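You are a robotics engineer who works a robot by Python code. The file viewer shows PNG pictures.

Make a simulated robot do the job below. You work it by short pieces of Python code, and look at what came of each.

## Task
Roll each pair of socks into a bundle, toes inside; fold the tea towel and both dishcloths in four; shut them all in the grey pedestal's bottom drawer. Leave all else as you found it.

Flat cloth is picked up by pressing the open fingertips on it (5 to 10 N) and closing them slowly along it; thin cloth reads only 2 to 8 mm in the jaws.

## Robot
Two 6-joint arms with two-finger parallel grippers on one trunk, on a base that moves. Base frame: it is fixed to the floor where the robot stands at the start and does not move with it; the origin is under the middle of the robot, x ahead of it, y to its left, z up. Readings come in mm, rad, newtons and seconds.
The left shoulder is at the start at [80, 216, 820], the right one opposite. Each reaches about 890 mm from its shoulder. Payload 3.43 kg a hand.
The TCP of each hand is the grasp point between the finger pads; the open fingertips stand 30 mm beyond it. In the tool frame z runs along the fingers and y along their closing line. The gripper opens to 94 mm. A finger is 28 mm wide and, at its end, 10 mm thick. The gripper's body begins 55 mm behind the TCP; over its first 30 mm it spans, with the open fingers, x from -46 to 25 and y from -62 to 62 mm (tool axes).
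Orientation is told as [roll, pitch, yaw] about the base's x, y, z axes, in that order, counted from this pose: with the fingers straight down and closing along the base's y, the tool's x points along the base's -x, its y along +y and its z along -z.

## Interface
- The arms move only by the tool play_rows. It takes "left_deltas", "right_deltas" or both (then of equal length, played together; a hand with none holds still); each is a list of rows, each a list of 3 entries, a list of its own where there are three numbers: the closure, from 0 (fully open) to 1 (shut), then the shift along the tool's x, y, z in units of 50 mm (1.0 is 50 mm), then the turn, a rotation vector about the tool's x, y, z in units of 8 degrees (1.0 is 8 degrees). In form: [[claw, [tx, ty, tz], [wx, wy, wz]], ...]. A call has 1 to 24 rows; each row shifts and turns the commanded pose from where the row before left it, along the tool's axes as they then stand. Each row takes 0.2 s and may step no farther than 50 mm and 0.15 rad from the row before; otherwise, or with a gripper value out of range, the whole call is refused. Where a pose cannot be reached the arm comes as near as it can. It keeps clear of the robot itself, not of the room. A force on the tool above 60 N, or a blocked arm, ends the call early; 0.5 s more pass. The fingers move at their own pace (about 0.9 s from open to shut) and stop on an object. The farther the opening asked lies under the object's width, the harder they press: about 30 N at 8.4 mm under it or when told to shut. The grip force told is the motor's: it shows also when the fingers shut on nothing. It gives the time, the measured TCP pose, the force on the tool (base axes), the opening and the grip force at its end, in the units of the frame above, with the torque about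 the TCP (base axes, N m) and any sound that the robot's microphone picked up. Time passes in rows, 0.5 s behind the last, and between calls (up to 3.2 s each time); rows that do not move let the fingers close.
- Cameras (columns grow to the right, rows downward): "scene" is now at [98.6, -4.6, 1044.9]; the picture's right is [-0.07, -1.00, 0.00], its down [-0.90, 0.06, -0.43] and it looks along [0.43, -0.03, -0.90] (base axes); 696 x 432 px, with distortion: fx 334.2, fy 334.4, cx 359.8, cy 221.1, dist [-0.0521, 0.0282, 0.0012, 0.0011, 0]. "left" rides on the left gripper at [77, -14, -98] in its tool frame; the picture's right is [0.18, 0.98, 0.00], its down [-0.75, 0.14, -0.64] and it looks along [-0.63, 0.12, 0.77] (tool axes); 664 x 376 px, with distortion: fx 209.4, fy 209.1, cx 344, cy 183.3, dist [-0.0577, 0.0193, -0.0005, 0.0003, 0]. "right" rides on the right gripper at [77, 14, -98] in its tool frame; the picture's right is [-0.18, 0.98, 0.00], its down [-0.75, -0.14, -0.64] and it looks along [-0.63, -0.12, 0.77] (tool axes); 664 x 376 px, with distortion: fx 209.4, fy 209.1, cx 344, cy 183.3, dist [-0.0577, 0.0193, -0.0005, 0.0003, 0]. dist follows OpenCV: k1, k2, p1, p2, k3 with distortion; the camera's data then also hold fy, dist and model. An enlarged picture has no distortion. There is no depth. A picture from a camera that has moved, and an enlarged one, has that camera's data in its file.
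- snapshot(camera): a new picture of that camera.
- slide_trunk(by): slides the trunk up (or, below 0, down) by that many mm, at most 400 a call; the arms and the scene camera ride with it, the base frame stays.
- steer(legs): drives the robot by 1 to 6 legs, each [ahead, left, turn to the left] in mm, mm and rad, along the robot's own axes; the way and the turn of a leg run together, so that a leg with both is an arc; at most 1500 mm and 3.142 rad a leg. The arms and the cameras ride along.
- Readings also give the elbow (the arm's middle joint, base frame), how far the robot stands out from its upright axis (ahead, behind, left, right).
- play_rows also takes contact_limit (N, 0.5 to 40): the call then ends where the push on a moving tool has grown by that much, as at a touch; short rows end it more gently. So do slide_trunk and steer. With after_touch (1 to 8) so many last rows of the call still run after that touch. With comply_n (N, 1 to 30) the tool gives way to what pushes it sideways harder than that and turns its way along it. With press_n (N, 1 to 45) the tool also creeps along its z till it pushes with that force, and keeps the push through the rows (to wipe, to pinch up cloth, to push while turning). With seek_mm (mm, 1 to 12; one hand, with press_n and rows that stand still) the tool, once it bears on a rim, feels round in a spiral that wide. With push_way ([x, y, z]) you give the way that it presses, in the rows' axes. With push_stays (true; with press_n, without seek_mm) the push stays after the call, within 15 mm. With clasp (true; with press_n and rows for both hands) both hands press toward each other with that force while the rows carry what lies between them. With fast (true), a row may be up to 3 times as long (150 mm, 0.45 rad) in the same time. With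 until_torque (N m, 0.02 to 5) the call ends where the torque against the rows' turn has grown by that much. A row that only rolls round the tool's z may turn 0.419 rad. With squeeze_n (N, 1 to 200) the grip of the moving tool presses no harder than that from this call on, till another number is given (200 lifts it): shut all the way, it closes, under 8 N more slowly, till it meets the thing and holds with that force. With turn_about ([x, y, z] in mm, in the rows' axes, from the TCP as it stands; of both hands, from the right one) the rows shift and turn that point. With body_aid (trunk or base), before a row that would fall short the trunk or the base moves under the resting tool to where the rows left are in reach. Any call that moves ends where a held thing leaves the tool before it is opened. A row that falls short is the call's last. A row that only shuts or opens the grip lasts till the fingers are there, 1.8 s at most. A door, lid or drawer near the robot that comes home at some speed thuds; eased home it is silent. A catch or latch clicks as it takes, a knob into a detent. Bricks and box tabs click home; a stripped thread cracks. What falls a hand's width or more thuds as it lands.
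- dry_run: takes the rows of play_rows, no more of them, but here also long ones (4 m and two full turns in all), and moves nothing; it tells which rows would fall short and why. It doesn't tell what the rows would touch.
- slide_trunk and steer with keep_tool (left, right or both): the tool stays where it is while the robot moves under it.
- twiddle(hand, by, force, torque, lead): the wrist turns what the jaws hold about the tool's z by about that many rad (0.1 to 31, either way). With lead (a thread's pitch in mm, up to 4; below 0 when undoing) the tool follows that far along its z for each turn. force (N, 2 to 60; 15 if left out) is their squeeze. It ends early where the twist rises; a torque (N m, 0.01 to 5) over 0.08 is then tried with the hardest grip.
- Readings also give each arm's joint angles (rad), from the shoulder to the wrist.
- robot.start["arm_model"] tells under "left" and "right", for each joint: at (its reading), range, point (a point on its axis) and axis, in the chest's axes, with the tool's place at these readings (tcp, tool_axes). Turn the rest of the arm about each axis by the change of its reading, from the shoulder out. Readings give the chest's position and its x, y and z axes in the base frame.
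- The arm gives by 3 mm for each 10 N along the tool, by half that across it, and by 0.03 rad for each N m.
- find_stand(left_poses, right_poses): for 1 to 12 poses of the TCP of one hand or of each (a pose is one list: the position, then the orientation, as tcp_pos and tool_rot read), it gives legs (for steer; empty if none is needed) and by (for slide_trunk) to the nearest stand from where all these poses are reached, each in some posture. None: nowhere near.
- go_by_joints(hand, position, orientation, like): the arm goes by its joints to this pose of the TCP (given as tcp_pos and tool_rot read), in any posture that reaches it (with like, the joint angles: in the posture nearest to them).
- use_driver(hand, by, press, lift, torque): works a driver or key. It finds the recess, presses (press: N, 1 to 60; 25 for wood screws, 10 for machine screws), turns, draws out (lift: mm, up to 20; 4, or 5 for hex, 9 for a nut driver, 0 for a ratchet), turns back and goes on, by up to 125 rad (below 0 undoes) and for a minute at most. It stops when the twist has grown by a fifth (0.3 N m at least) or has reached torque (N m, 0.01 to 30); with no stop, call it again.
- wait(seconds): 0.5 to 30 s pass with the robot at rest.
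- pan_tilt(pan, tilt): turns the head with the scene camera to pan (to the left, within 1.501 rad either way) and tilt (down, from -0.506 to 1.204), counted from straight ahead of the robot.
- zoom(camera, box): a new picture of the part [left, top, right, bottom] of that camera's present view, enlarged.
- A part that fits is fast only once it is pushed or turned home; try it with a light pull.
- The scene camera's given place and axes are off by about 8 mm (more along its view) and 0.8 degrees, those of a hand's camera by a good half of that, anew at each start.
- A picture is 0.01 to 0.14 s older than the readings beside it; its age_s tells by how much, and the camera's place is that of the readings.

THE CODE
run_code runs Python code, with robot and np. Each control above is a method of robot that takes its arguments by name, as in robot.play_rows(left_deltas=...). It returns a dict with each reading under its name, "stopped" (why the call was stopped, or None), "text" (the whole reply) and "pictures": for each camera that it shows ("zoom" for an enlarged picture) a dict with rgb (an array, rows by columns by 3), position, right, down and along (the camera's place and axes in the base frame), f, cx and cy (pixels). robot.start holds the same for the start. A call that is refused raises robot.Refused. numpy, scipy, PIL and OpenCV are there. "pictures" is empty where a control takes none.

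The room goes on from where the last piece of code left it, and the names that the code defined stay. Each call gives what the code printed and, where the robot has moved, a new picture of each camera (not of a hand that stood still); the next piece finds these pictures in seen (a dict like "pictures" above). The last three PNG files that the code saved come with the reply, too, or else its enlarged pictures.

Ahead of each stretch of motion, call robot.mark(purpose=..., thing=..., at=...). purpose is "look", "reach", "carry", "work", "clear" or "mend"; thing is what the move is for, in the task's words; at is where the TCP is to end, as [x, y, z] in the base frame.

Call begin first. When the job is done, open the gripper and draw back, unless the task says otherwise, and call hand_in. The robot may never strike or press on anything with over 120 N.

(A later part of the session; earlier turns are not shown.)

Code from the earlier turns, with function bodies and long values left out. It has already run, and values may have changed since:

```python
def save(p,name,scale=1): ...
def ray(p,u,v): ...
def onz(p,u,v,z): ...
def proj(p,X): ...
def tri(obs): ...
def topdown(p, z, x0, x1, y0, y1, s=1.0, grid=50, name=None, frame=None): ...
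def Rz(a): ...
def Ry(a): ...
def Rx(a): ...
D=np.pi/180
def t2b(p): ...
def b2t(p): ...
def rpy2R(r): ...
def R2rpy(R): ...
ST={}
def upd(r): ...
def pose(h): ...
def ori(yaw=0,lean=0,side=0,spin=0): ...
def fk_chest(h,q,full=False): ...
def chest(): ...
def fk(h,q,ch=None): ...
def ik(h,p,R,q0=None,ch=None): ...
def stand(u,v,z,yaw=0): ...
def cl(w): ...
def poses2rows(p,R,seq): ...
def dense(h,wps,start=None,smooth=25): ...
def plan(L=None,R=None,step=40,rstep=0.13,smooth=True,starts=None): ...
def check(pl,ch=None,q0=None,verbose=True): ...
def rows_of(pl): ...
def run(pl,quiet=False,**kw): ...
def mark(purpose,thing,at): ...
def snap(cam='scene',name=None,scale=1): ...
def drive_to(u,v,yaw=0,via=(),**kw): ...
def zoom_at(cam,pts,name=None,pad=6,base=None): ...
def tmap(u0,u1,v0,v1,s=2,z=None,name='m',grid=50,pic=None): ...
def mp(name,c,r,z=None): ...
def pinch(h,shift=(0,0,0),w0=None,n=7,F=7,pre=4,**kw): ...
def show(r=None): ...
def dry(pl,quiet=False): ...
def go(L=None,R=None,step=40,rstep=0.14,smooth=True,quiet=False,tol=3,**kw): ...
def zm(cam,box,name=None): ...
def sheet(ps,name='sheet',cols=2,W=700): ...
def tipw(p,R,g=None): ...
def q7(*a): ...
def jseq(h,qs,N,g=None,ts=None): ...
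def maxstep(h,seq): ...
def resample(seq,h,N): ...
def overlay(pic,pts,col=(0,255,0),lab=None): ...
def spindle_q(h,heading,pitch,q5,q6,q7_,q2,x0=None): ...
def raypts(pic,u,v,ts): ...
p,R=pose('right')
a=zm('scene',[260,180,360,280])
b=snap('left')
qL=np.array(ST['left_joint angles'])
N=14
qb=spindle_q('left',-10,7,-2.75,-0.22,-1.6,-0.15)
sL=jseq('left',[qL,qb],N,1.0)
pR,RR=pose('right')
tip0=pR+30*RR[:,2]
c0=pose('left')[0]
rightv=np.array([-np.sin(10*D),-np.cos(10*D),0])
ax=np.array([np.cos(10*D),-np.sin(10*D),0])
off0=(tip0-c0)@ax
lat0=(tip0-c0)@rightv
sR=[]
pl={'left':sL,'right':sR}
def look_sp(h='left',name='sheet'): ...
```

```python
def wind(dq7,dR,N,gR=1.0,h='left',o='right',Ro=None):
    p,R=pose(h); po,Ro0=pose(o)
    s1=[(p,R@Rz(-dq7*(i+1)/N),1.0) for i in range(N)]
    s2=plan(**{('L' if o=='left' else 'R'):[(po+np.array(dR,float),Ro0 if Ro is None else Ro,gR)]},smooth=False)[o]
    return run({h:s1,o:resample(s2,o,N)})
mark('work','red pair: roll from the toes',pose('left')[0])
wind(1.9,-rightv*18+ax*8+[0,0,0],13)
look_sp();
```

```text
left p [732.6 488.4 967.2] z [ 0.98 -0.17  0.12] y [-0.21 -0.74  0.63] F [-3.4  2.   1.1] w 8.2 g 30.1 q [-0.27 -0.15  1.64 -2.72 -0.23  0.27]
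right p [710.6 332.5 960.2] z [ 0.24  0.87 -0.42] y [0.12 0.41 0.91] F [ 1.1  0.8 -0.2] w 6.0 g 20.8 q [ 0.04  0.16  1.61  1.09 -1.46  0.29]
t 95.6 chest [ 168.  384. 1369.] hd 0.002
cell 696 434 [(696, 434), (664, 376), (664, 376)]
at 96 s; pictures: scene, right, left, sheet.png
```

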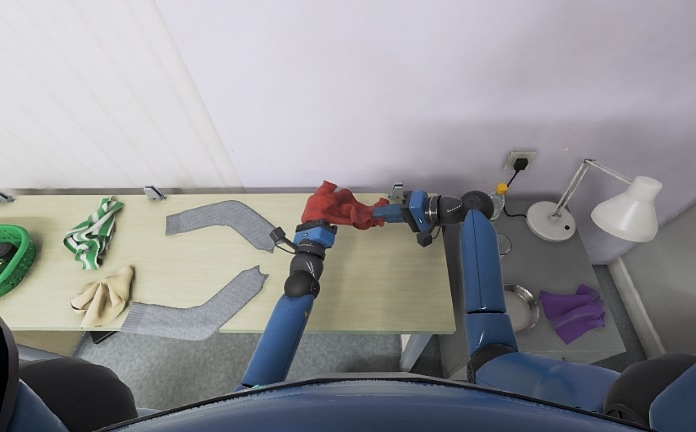

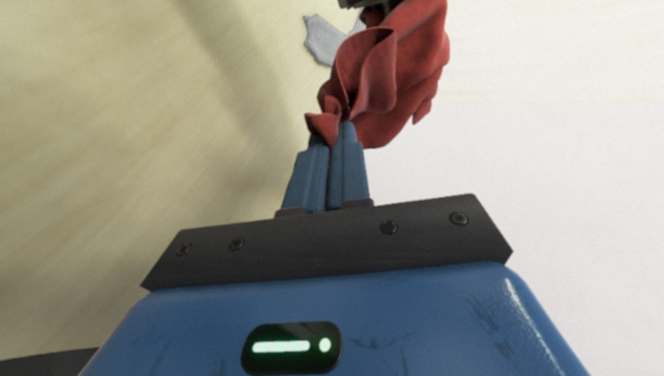

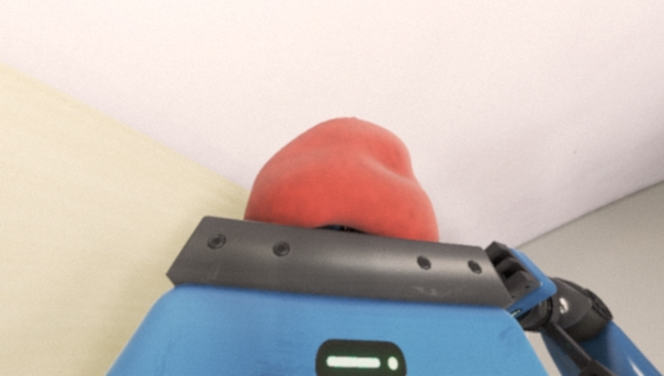

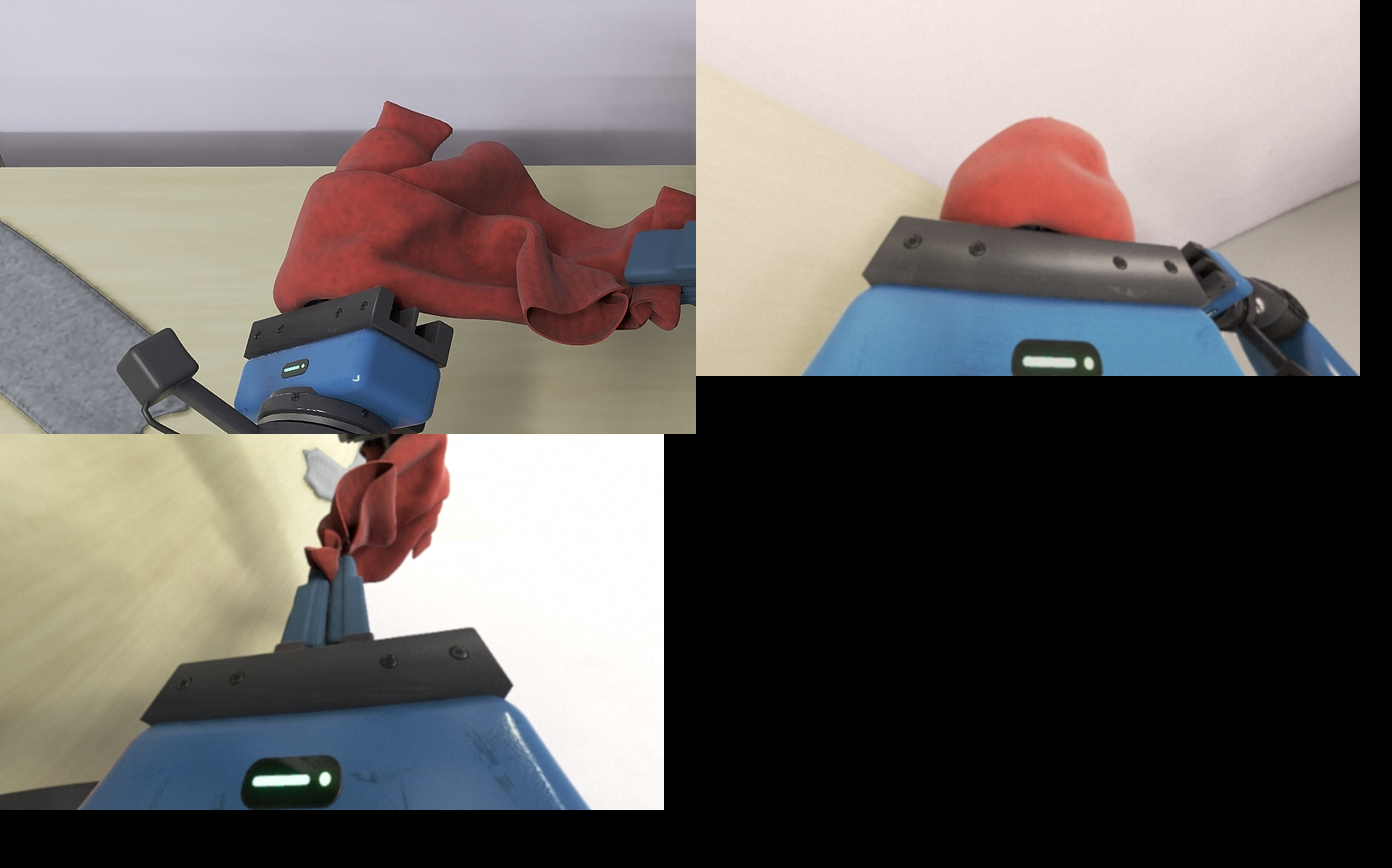

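```python
import time
t0=time.time()
wind(1.7,-rightv*36+ax*24+[0,0,0],12)
look_sp(); print(time.time()-t0)
```

```text
left p [732.7 488.6 967.9] z [ 0.98 -0.17  0.13] y [0.04 0.74 0.67] F [-2.2  0.5  0.2] w 8.2 g 29.9 q [-0.26 -0.15  1.64 -2.77 -0.23  2.02]
right p [740.  364.7 960.8] z [ 0.23  0.88 -0.42] y [0.12 0.41 0.91] F [ 0.8 -0.2  0.1] w 6.0 g 21.7 q [-0.03  0.25  1.5   1.08 -1.38  0.3 ]
t 98.6 chest [ 168.  384. 1369.] hd 0.002
cell 696 434 [(696, 434), (664, 376), (664, 376)]
105.55848908424377
at 99 s; pictures: scene, right, left, sheet.png
```

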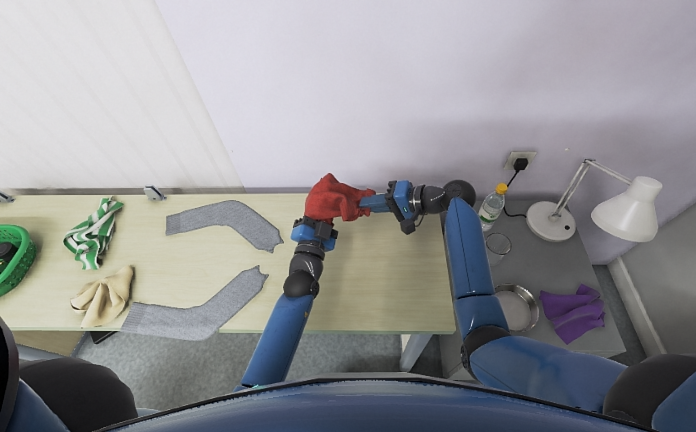

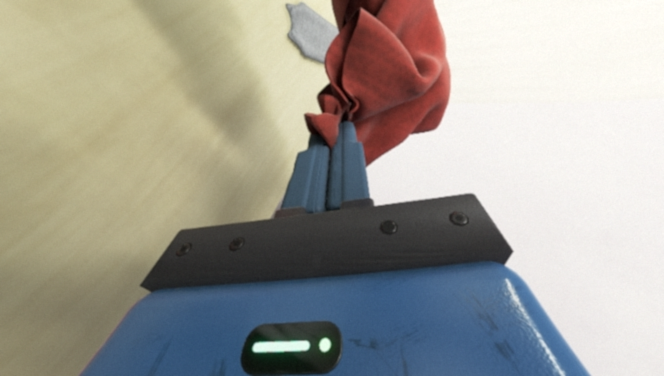

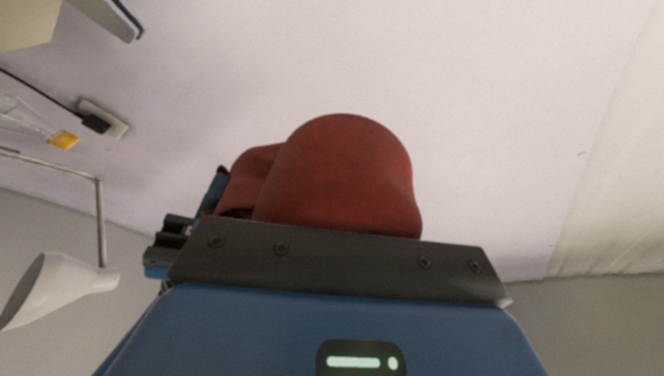

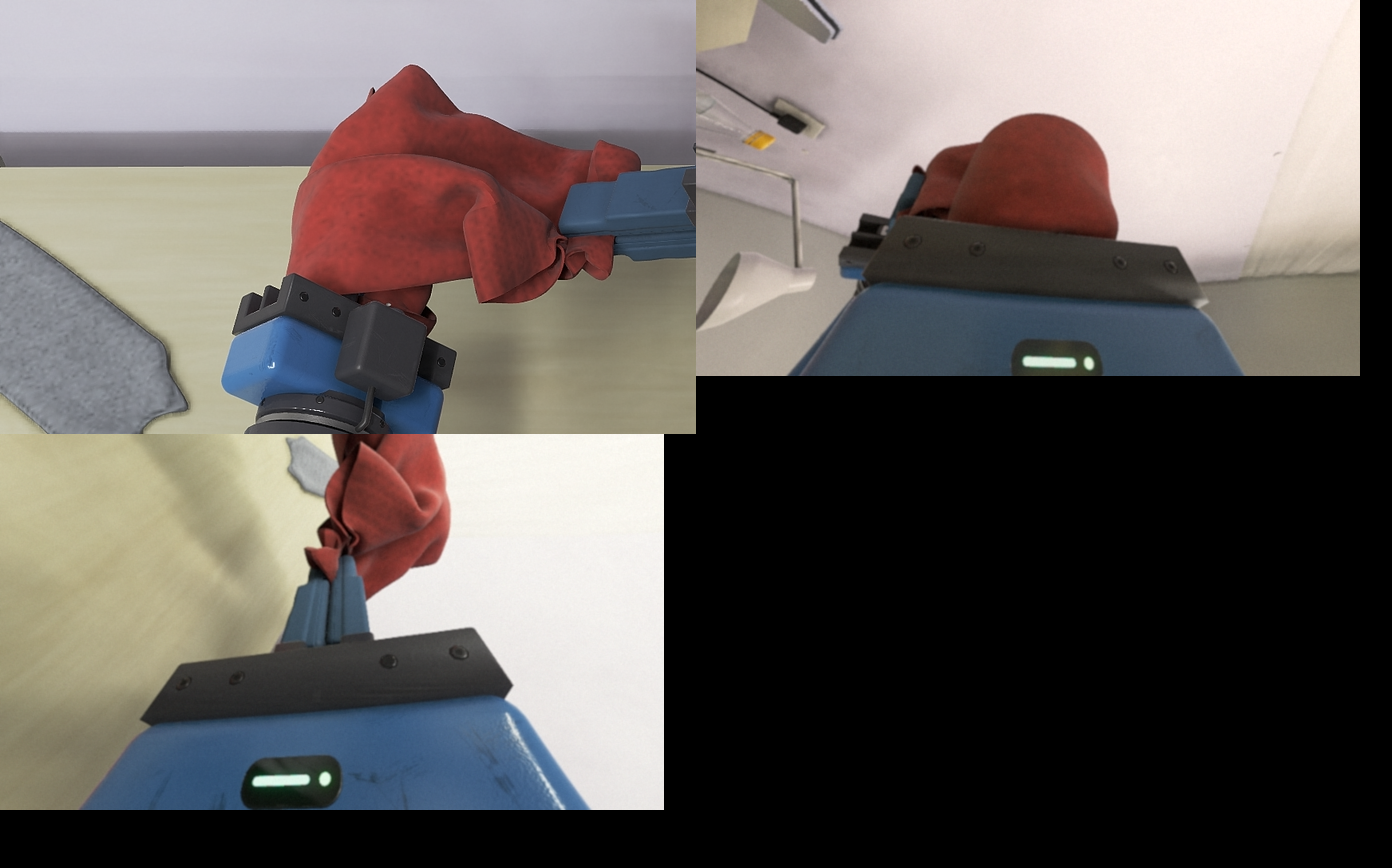

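```python
wind(0.9,-rightv*6+[0,0,-6],7)
look_sp();
```

```text
left p [732.6 488.5 967.8] z [ 0.98 -0.17  0.12] y [ 0.19  0.97 -0.15] F [-4.2  1.7 -0.7] w 8.2 g 30.9 q [-0.27 -0.15  1.64 -2.72 -0.22  2.87]
right p [741.1 370.2 955. ] z [ 0.23  0.88 -0.42] y [0.12 0.41 0.91] F [0.4 0.6 0.4] w 6.0 g 21.3 q [-0.04  0.25  1.48  1.08 -1.36  0.29]
t 101.4 chest [ 168.  384. 1369.] hd 0.002
cell 696 434 [(696, 434), (664, 376), (664, 376)]
at 101 s; pictures: scene, right, left, sheet.png
```

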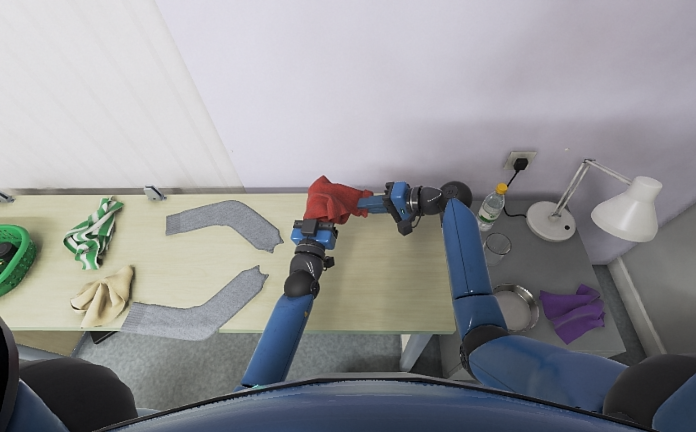

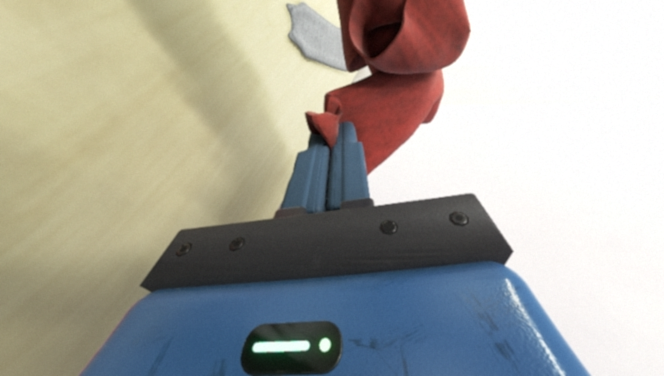

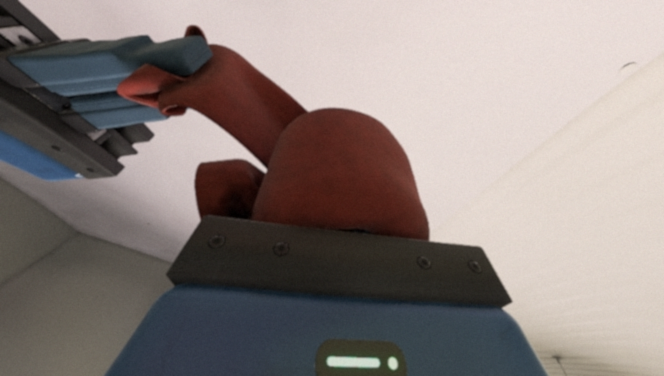

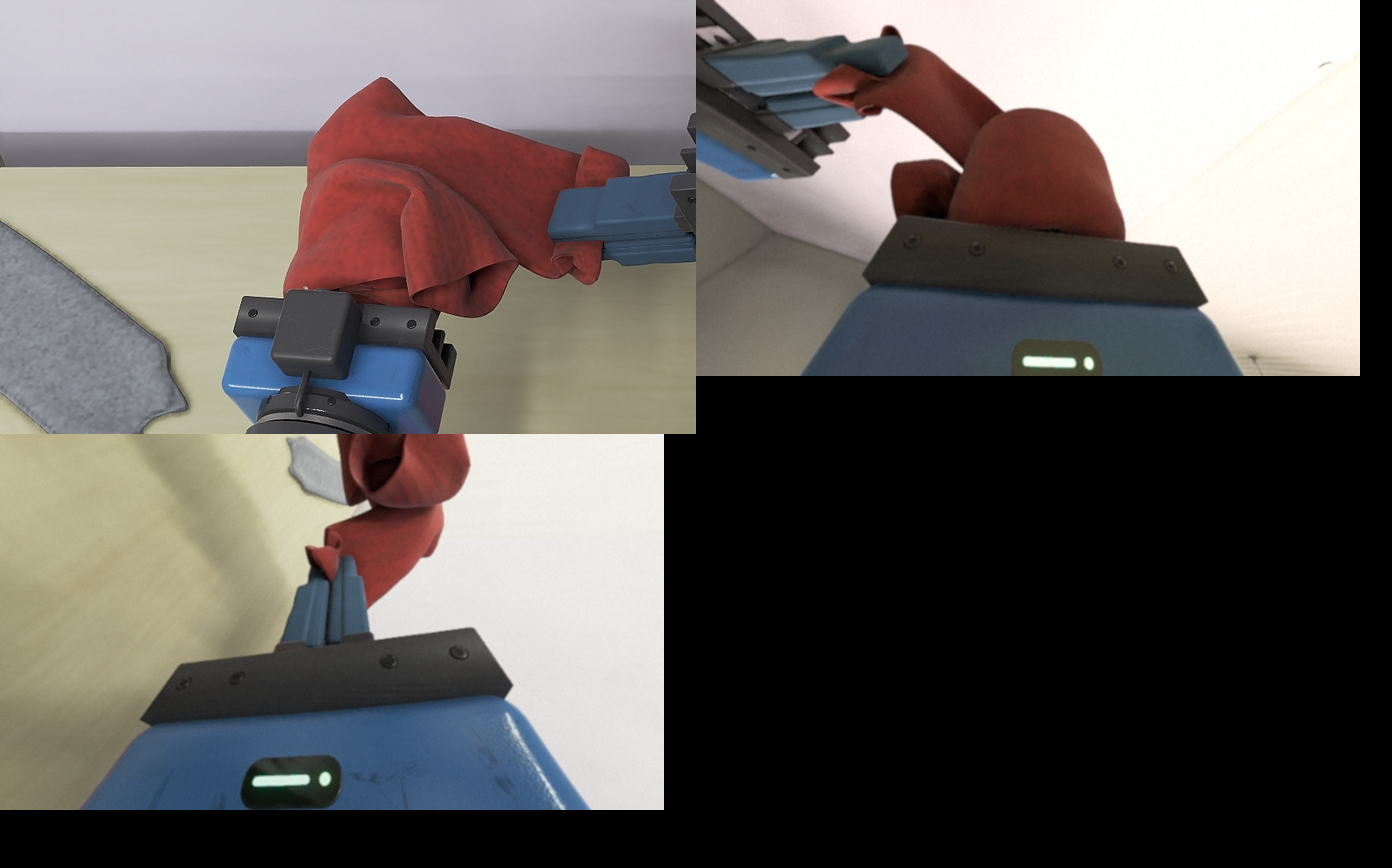

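```python
pL,RL=pose('left'); pR,RR=pose('right')
cen=pL+RL[:,2]*12; print(cen)
W=[(pR+[0,14,-35],RR,1.0),(pR+[0,12,-40],RR,cl(40)),(pR+[0,10,-40],RR,cl(45)),(pR+[-6,-30,-10],ori(-14,0,58),cl(60)),(cen+[-8,-70,95],ori(-11,0,30),0),(cen+[0,-10,92],ori(-10,0,12),0)]
st=[25,2,1,25,35,30]
pl=plan(R=W,step=st); check(pl)
mark('reach','red bundle',cen+[0,0,10])
go(R=W,step=st)
look_sp();
```

```text
[744.334 486.515 969.279]
right 15 rows; max err 0.0 at 9 min [-0.49  0.25  1.35  0.18 -2.    0.19] max [-0.02  0.73  1.7   1.1  -1.28  0.76] end [-0.49  0.73  1.41  0.18 -2.    0.76]
left p [732.2 488.7 967.7] z [ 0.98 -0.17  0.13] y [ 0.19  0.97 -0.15] F [-2.9  3.5  0.3] w 8.2 g 30.3 q [-0.27 -0.15  1.64 -2.73 -0.23  2.88]
right p [ 743.1  476.7 1061.1] z [ 0.04  0.2  -0.98] y [0.16 0.97 0.2 ] F [ 0.2  0.2 -1.2] w 94.0 g 0.1 q [-0.5   0.72  1.42  0.17 -2.    0.75]
t 105.0 chest [ 167.  384. 1369.] hd 0.002
cell 696 434 [(696, 434), (664, 376), (664, 376)]
at 106 s; pictures: scene, right, sheet.png
```

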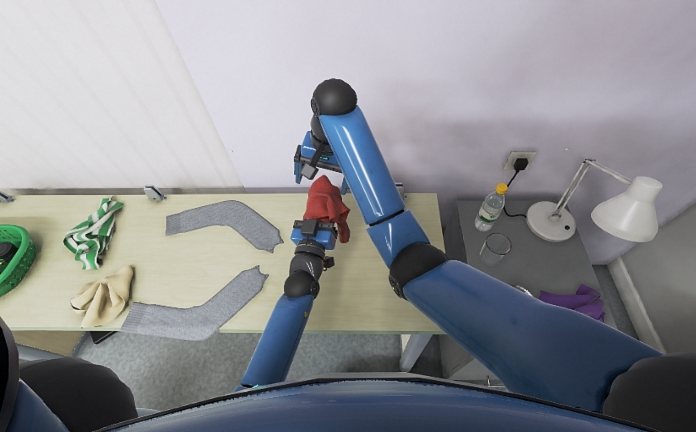

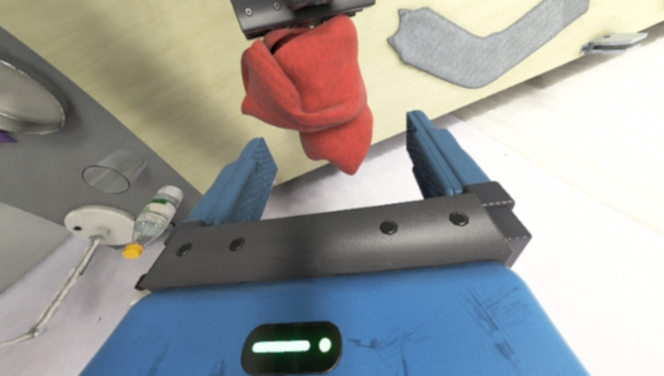

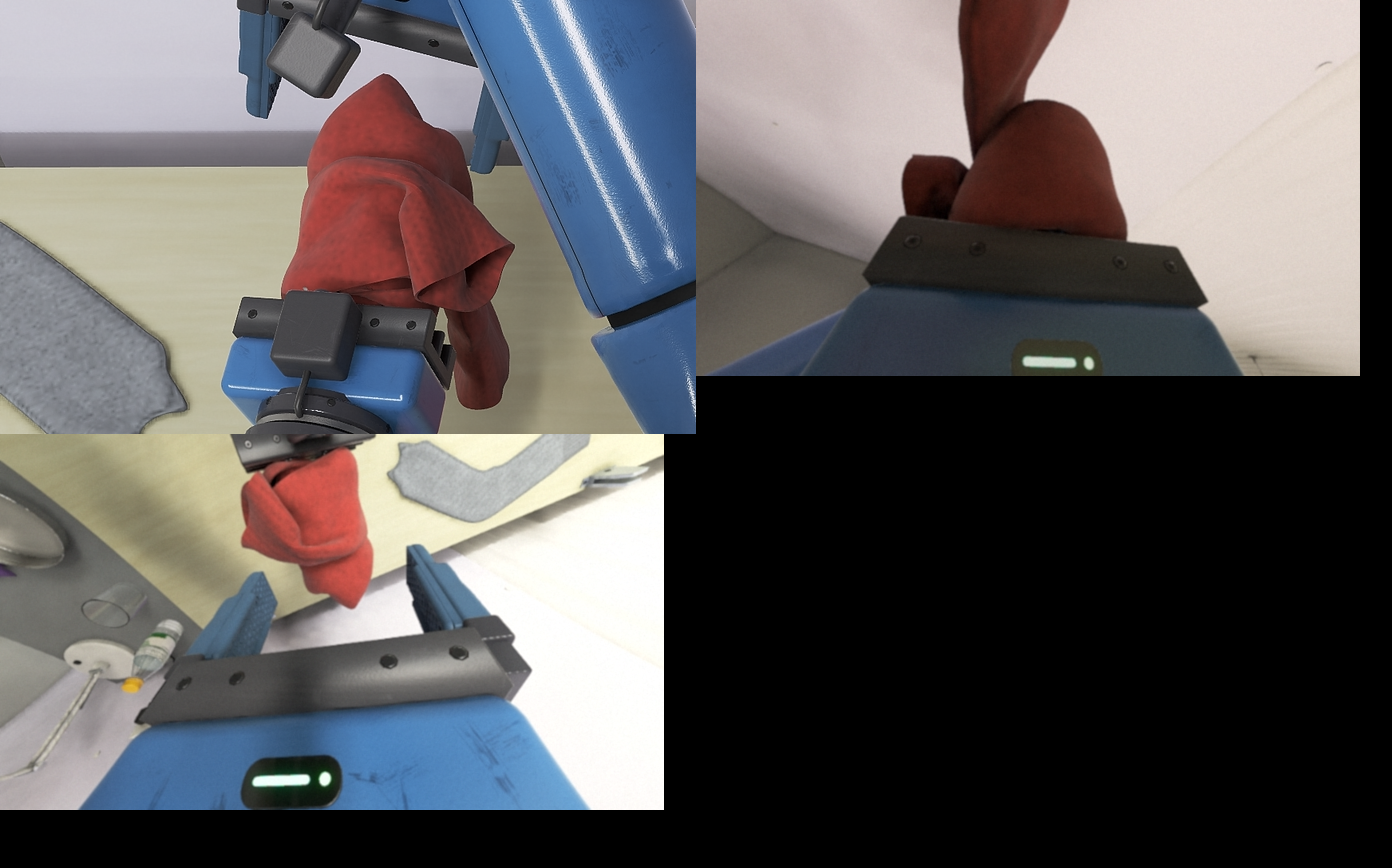

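```python
qL=np.array(ST['left_joint angles']); N=26
qs=[qL]
for t in np.linspace(0,1,14)[1:]:
    qs.append(spindle_q('left',-10-3*np.sin(np.pi*t),7-9*t,-2.73+3.5*t,-0.22+0.04*min(1,2*t),2.88,-0.15,x0=qs[-1][[0,3]]))
sL=jseq('left',qs,N,1.0); print(maxstep('left',sL))
for s in sL[::3]+[sL[-1]]: print(s[0].round(),s[1][:,2].round(2))
pR,RR=pose('right')
cen=sL[-1][0]
s1=plan(R=[(pR+[5,-150,10],ori(-10,0,35),0)])['right']
sR=resample(s1,'right',6); last=sR[-1]
sR+=[(last[0]+np.array([0,0,35])*(i+1)/(N-6),last[1],0) for i in range(N-6)]
pl={'left':sL,'right':sR}; check(pl); t=dry(pl)
```

```text
(np.float64(11.9), np.float64(0.138))
[730. 479. 971.] [ 0.98 -0.17  0.12]
[725. 452. 982.] [ 0.98 -0.2   0.1 ]
[723. 438. 997.] [ 0.97 -0.21  0.08]
[ 723.  434. 1013.] [ 0.97 -0.22  0.06]
[ 727.  443. 1023.] [ 0.97 -0.22  0.04]
[ 732.  459. 1030.] [ 0.97 -0.22  0.03]
[ 739.  483. 1028.] [ 0.98 -0.21  0.01]
[ 745.  512. 1019.] [ 0.98 -0.2  -0.01]
[749. 540. 999.] [ 0.98 -0.18 -0.03]
[750. 549. 992.] [ 0.98 -0.17 -0.03]
left 26 rows; max err 0.0 at 20 min [-0.42 -0.15  1.65 -2.59 -0.22  2.88] max [-0.05 -0.15  1.91  0.77 -0.18  2.88] end [-0.05 -0.15  1.82  0.77 -0.18  2.88]
right 26 rows; max err 7.1 at 25 min [-0.44  0.51  1.51  0.24 -2.01  0.6 ] max [-0.08  0.67  1.77  0.68 -1.97  0.73] end [-0.08  0.55  1.77  0.68 -2.01  0.66]
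dry: right hand would fall short: row 20, 21, 22, 23, 24 (row 20: joint 5 at its end (1 is at the shoulder); short by 3.0 mm and 0.0 rad; the last pose is in reach with the trunk moved by 50.0 mm; with body_aid the robot looks for a place from which the rows are in reach)
at 107 s; pictures: scene
```

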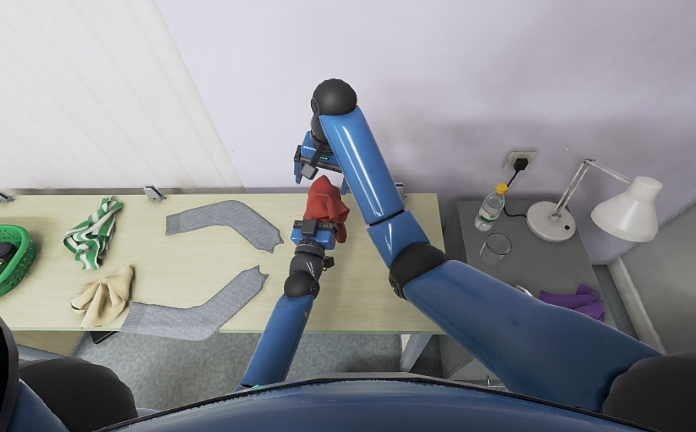

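```python
s1=plan(R=[(pR+[10,-180,5],ori(-10,0,42),0)])['right']
sR=resample(s1,'right',6); last=sR[-1]
sR+=[last]*(N-6-10)+[(last[0]+np.array([8,95,0])*(i+1)/10,last[1],0) for i in range(10)]
pl={'left':sL,'right':sR}; t=dry(pl)
if 'short' not in t:
    mark('work','red pair: roll up to the cuffs',sL[-1][0]); run(pl); look_sp()
```

```text
dry: every row is in reach
left p [749.9 548.8 991.5] z [ 0.98 -0.17 -0.04] y [-0.13 -0.86  0.49] F [-2.5  2.2  0.4] w 8.2 g 30.1 q [-0.06 -0.15  1.82  0.74 -0.18  2.91]
right p [ 761.4  392.4 1065.3] z [ 0.12  0.66 -0.74] y [0.13 0.73 0.67] F [-0.8  1.3 -0.8] w 94.0 g 0.1 q [-0.17  0.52  1.64  0.7  -1.79  0.65]
t 112.8 chest [ 168.  384. 1369.] hd 0.002
cell 696 434 [(696, 434), (664, 376), (664, 376)]
at 113 s; pictures: scene, right, left, sheet.png
```

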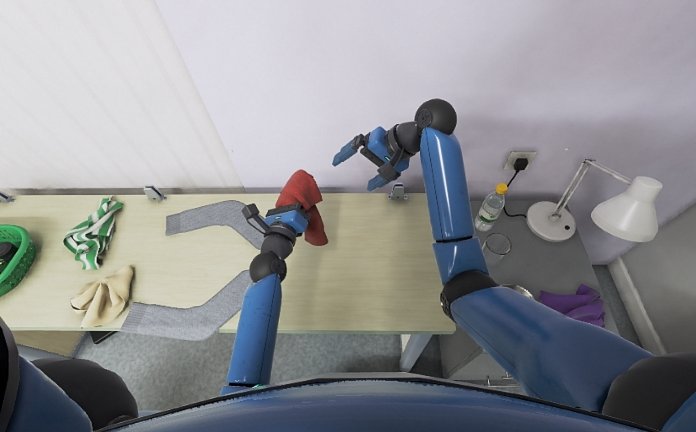

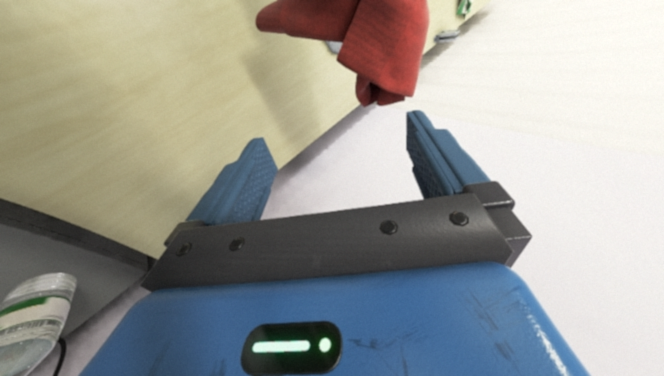

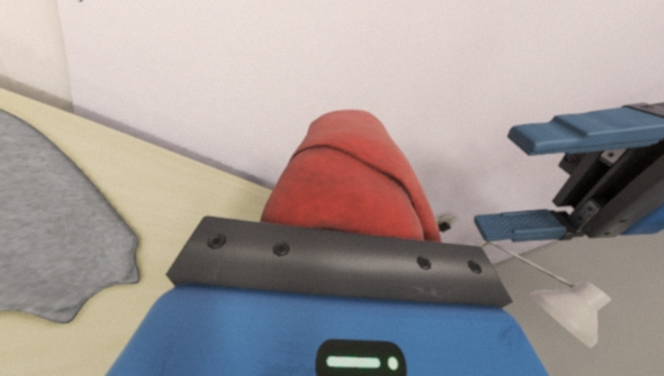

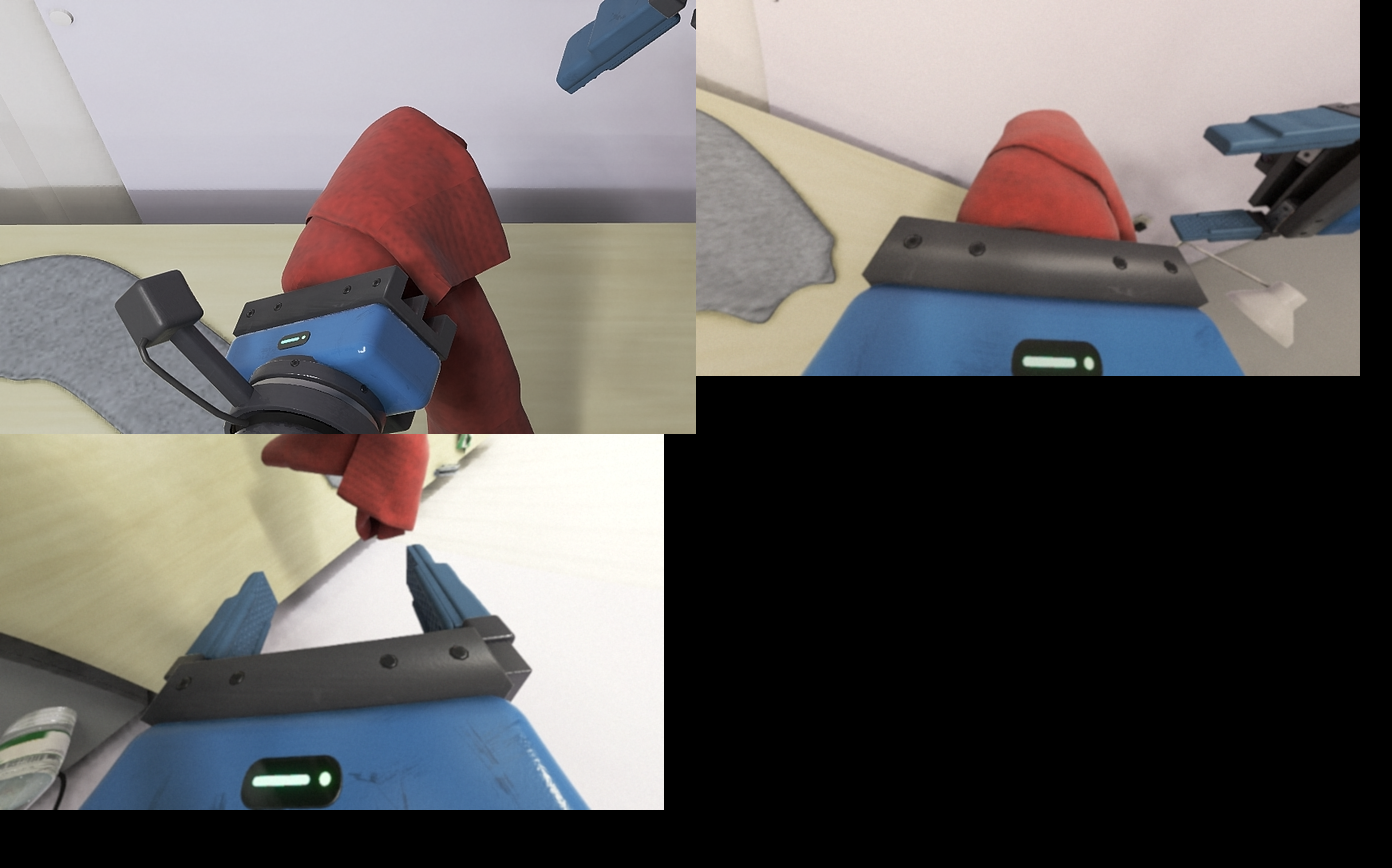

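```python
a=snap(); c=snap('right'); print(b2t(tri([(a,320,244),(c,259,25)])[0]),tri([(a,320,244),(c,259,25)])[1])
qL=np.array(ST['left_joint angles']); N=10
qs=[qL]
for t in np.linspace(0,1,6)[1:]:
    qs.append(spindle_q('left',-10-7*t,-2+3*t,0.74+1.15*t,-0.18,2.9,-0.15-0.03*t,x0=qs[-1][[0,3]]))
sL=jseq('left',qs,N,1.0); print(maxstep('left',sL))
pL,RL=sL[-1][:2]; cen=pL+RL[:,2]*10; print(cen,RL)
Rg=ori(-17,0,15)
s1=plan(R=[(cen+[0,-70,105],ori(-14,0,28),0),(cen-Rg[:,2]*85,Rg,0)])['right']
pl={'left':sL,'right':resample(s1,'right',N)}; check(pl); t=dry(pl)
if 'short' not in t:
    mark('work','red pair: roll up to the cuffs',sL[-1][0]); run(pl); look_sp()
```

```text
[691.01  488.068 845.857] [1.8, 1.8]
(np.float64(8.6), np.float64(0.117))
[737.066 500.634 960.617] [[ 0.293  0.007  0.956]
 [ 0.953  0.081 -0.292]
 [-0.08   0.997  0.017]]
left 10 rows; max err 0.0 at 1 min [-0.13 -0.18  1.71  0.86 -0.18  2.9 ] max [-0.06 -0.15  1.81  1.89 -0.18  2.91] end [-0.13 -0.18  1.71  1.89 -0.18  2.9 ]
right 10 rows; max err 0.0 at 9 min [-0.5   0.52  1.5   0.19 -1.94  0.68] max [-0.2   0.64  1.67  0.65 -1.81  0.89] end [-0.5   0.64  1.5   0.19 -1.94  0.89]
dry: every row is in reach
left p [727.5 503.7 960.6] z [ 0.96 -0.29  0.02] y [0.01 0.08 1.  ] F [-2.   2.1  0.1] w 8.2 g 30.0 q [-0.13 -0.18  1.71  1.87 -0.18  2.92]
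right p [ 730.   479.4 1042.3] z [ 0.08  0.24 -0.97] y [0.28 0.92 0.26] F [ 0.5 -0.4 -1. ] w 94.0 g 0.0 q [-0.51  0.64  1.5   0.19 -1.94  0.89]
t 119.9 chest [ 168.  384. 1369.] hd 0.002
cell 696 434 [(696, 434), (664, 376), (664, 376)]
at 120 s; pictures: scene, right, left, sheet.png
```

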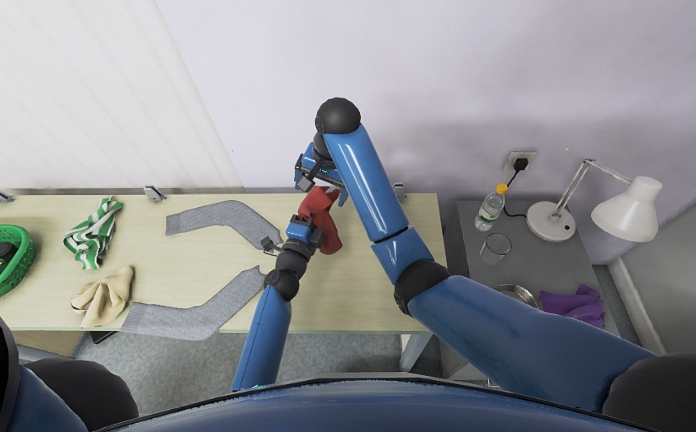

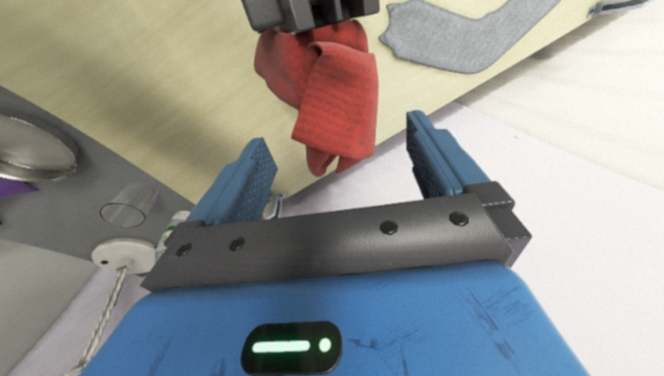

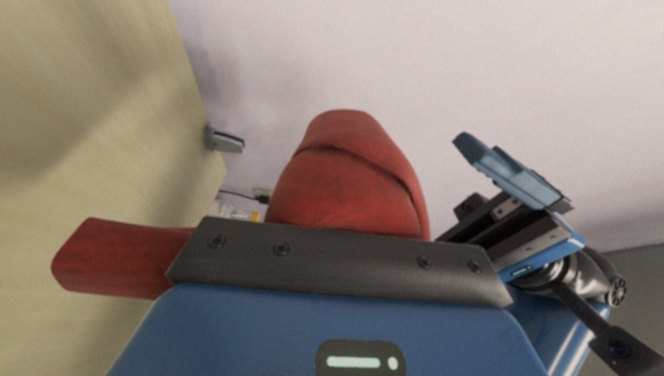

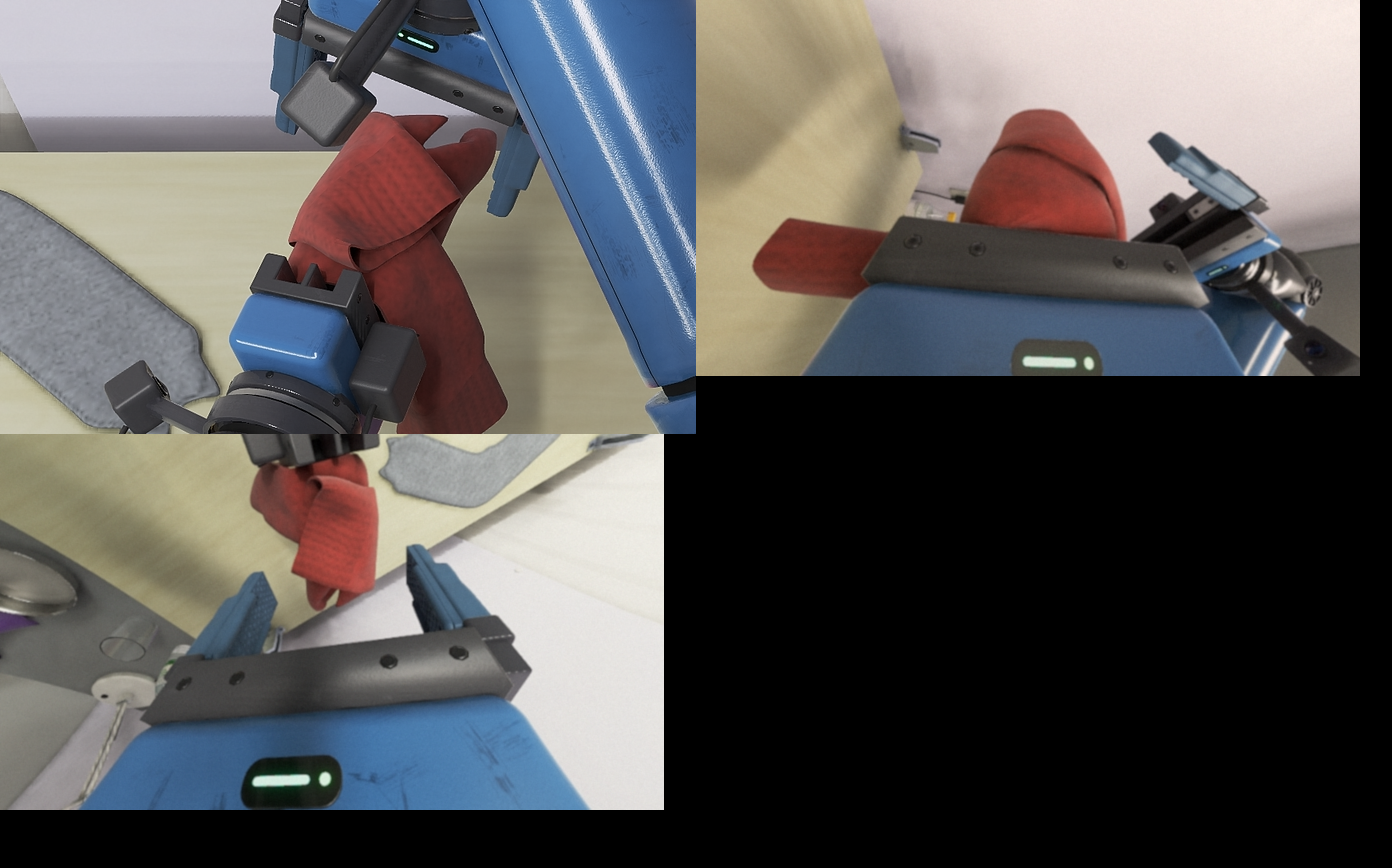

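```python
a=zm('scene',[270,170,380,270]); b=zm('left',[30,90,450,330]); c=zm('right',[220,0,440,190])
pL,RL=pose('left')
axs=[pL+RL[:,2]*s for s in(-55,-25,0,30,60)]
sheet([overlay(x,axs,lab=[-55,-25,0,30,60]) for x in(a,b,c)])
```

```text
cell 696 434 [(696, 434), (664, 377), (664, 377)]
at 121 s; pictures: sheet.png
```

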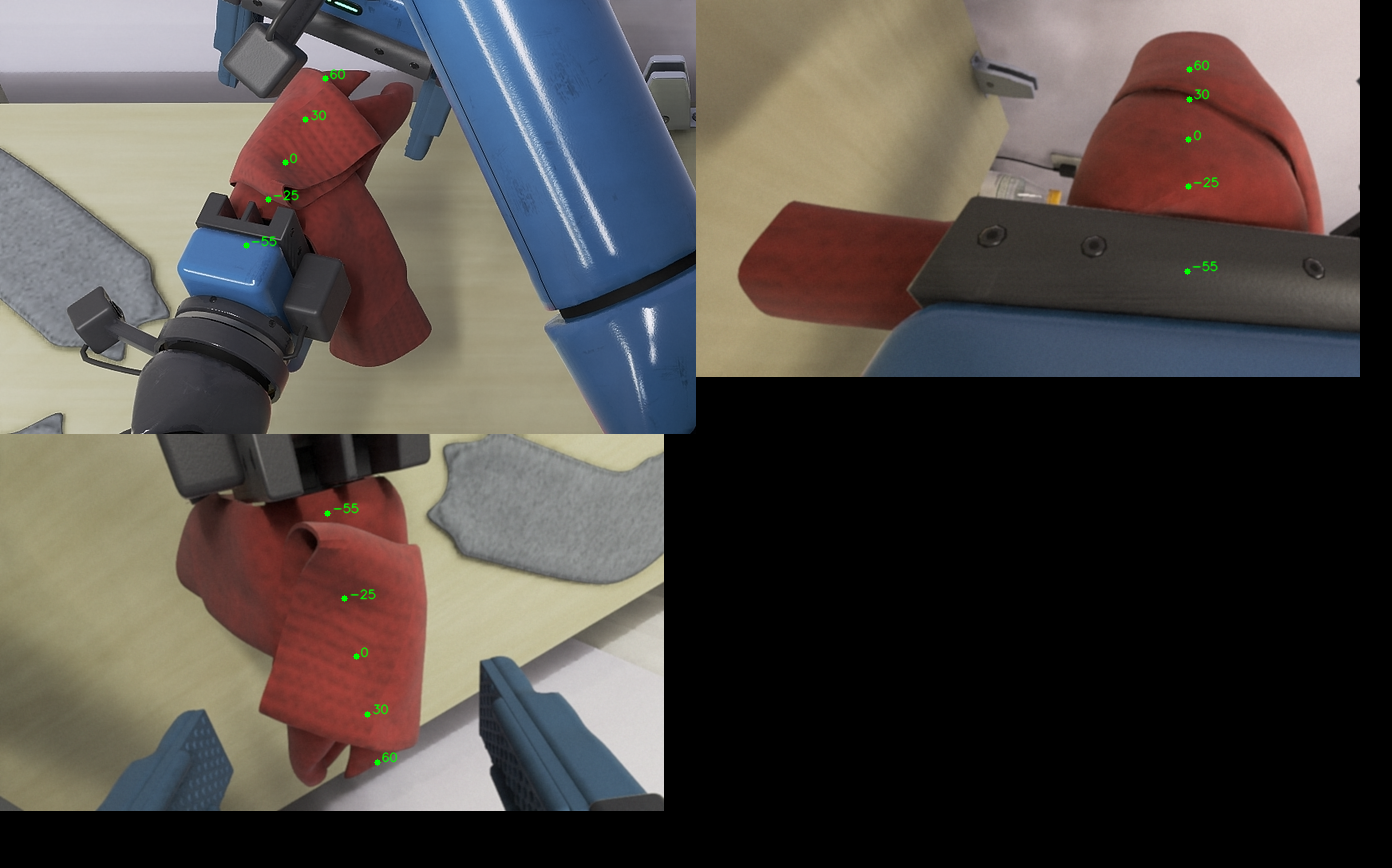

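```python
def insp(X): return (RL.T@(b2t(X)-pL)).round()
for nm,obs in dict(far=[(a,431,330),(b,97,202)],mid=[(a,375,366),(b,42,272)],near=[(a,330,350),(b,70,315)],toe=[(a,370,72),(c,345,343)],heel=[(a,405,87),(c,312,350)],cuffc=[(a,381,138),(c,260,276)],cuffn=[(a,290,203),(c,290,100)],far2=[(a,431,330),(c,180,145)]).items():
    X,e=tri(obs); print(nm,'tool x(left),y(up),z',insp(X),e)
```

```text
far tool x(left),y(up),z [ -63. -166.   -2.] [4.4, 4.4]
mid tool x(left),y(up),z [ -45. -139.  -44.] [1.7, 1.7]
near tool x(left),y(up),z [ -28. -104.  -59.] [4.2, 4.2]
toe tool x(left),y(up),z [-16. -19.  80.] [3.4, 3.4]
heel tool x(left),y(up),z [-37. -27.  81.] [2.6, 2.6]
cuffc tool x(left),y(up),z [-52.  22.   7.] [6.4, 6.4]
cuffn tool x(left),y(up),z [-28.  46. -53.] [5.2, 5.2]
far2 tool x(left),y(up),z [ -73. -109.  -30.] [8.2, 8.2]
at 121 s; pictures: none, as the robot has not moved
```

```python
pL,RL=pose('left'); ax=RL[:,2]; lf=np.array([-ax[1],ax[0],0]); lf/=np.linalg.norm(lf); up=np.array([0,0,1.])
cen=pL-2*ax
Rg=ori(-17,0,92)
W=[(cen-lf*75+up*75,ori(-17,0,40),0),(cen-lf*112+up*18,ori(-17,0,78),0),(cen-lf*95+up*0,Rg,0),(cen-lf*10-up*1,Rg,0)]
pl=plan(R=W,step=[30,30,20,18]); check(pl)
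mark('reach','red bundle',W[-1][0])
go(R=W,step=[30,30,20,18])
look_sp();
```

```text
right 16 rows; max err 0.0 at 10 min [-0.46  0.09  1.21  0.29 -1.89 -0.17] max [-0.1   0.55  1.84  1.69 -0.98  0.89] end [-0.3   0.24  1.21  1.69 -0.98 -0.17]
left p [727.6 503.7 960.7] z [ 0.96 -0.29  0.02] y [0.01 0.08 1.  ] F [-2.5  1.2 -0.6] w 8.2 g 30.1 q [-0.13 -0.18  1.71  1.87 -0.18  2.92]
right p [722.9 495.  960. ] z [0.29 0.96 0.04] y [-0.01 -0.04  1.  ] F [-1.8 -1.  -0.7] w 94.0 g 0.0 q [-0.3   0.24  1.21  1.69 -0.98 -0.16]
t 124.3 chest [ 168.  384. 1369.] hd 0.002
cell 696 434 [(696, 434), (664, 376), (664, 376)]
at 125 s; pictures: scene, right, sheet.png
```

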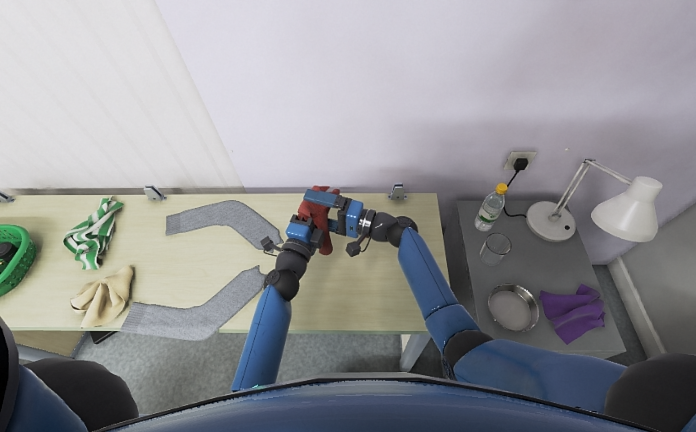

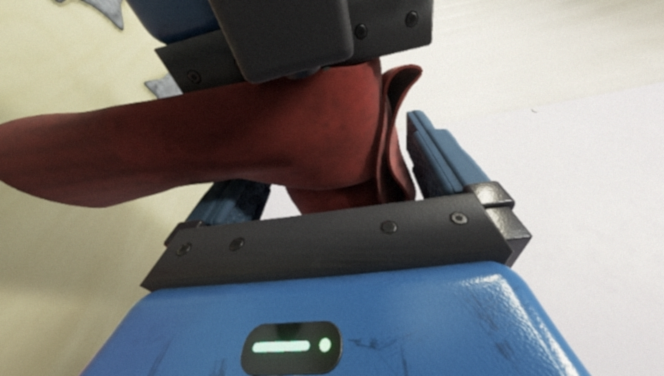

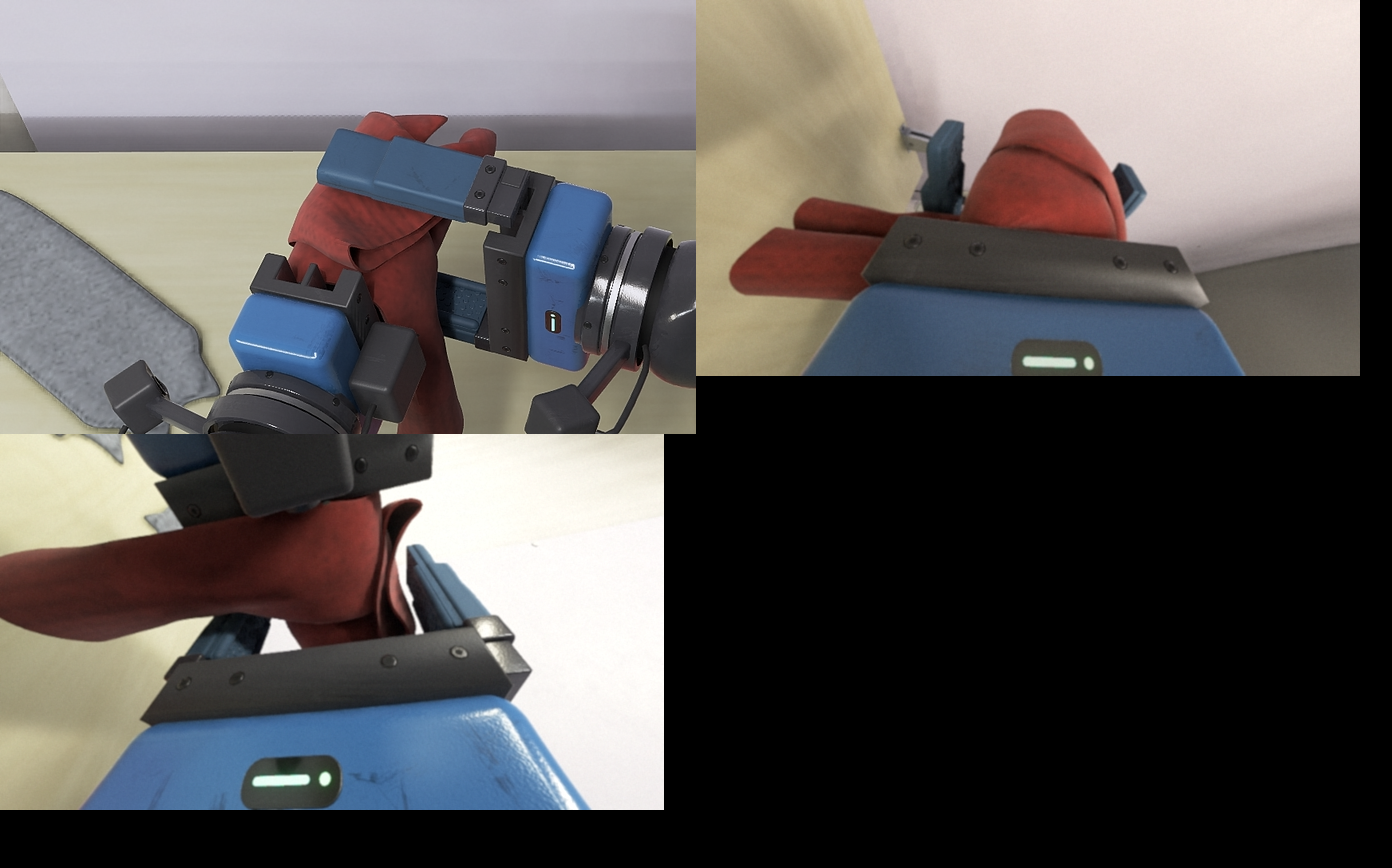

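```python
pL,RL=pose('left'); pR,RR=pose('right')
prof=[(0,1,75),(0,1,62),(0,1,62),(0,1,62),(7,1,62),(14,1,60),(20,1,58),(20,cl(13),58),(20,cl(13),58),(20,cl(13),58),(27,cl(13),55),(34,cl(13),50),(42,cl(13),46),(50,cl(13),40),(58,cl(13),32),(66,cl(13),25),(76,cl(13),22),(88,cl(13),22),(102,cl(13),22),(118,cl(13),22)]
sL=[(pL-RL[:,2]*s,RL,g) for s,g,w in prof]; sR=[(pR+[0,0,2],RR,cl(w)) for s,g,w in prof]
pl={'left':sL,'right':sR}; check(pl); t=dry(pl)
```

```text
left 20 rows; max err 0.0 at 17 min [-0.13 -0.49  1.71  1.88 -0.32  2.75] max [-0.01 -0.18  1.93  2.03 -0.18  2.91] end [-0.01 -0.49  1.93  2.03 -0.32  2.75]
right 20 rows; max err 0.0 at 0 min [-0.3   0.24  1.22  1.69 -0.98 -0.15] max [-0.3   0.24  1.22  1.69 -0.98 -0.15] end [-0.3   0.24  1.22  1.69 -0.98 -0.15]
dry: every row is in reach
at 126 s; pictures: scene
```

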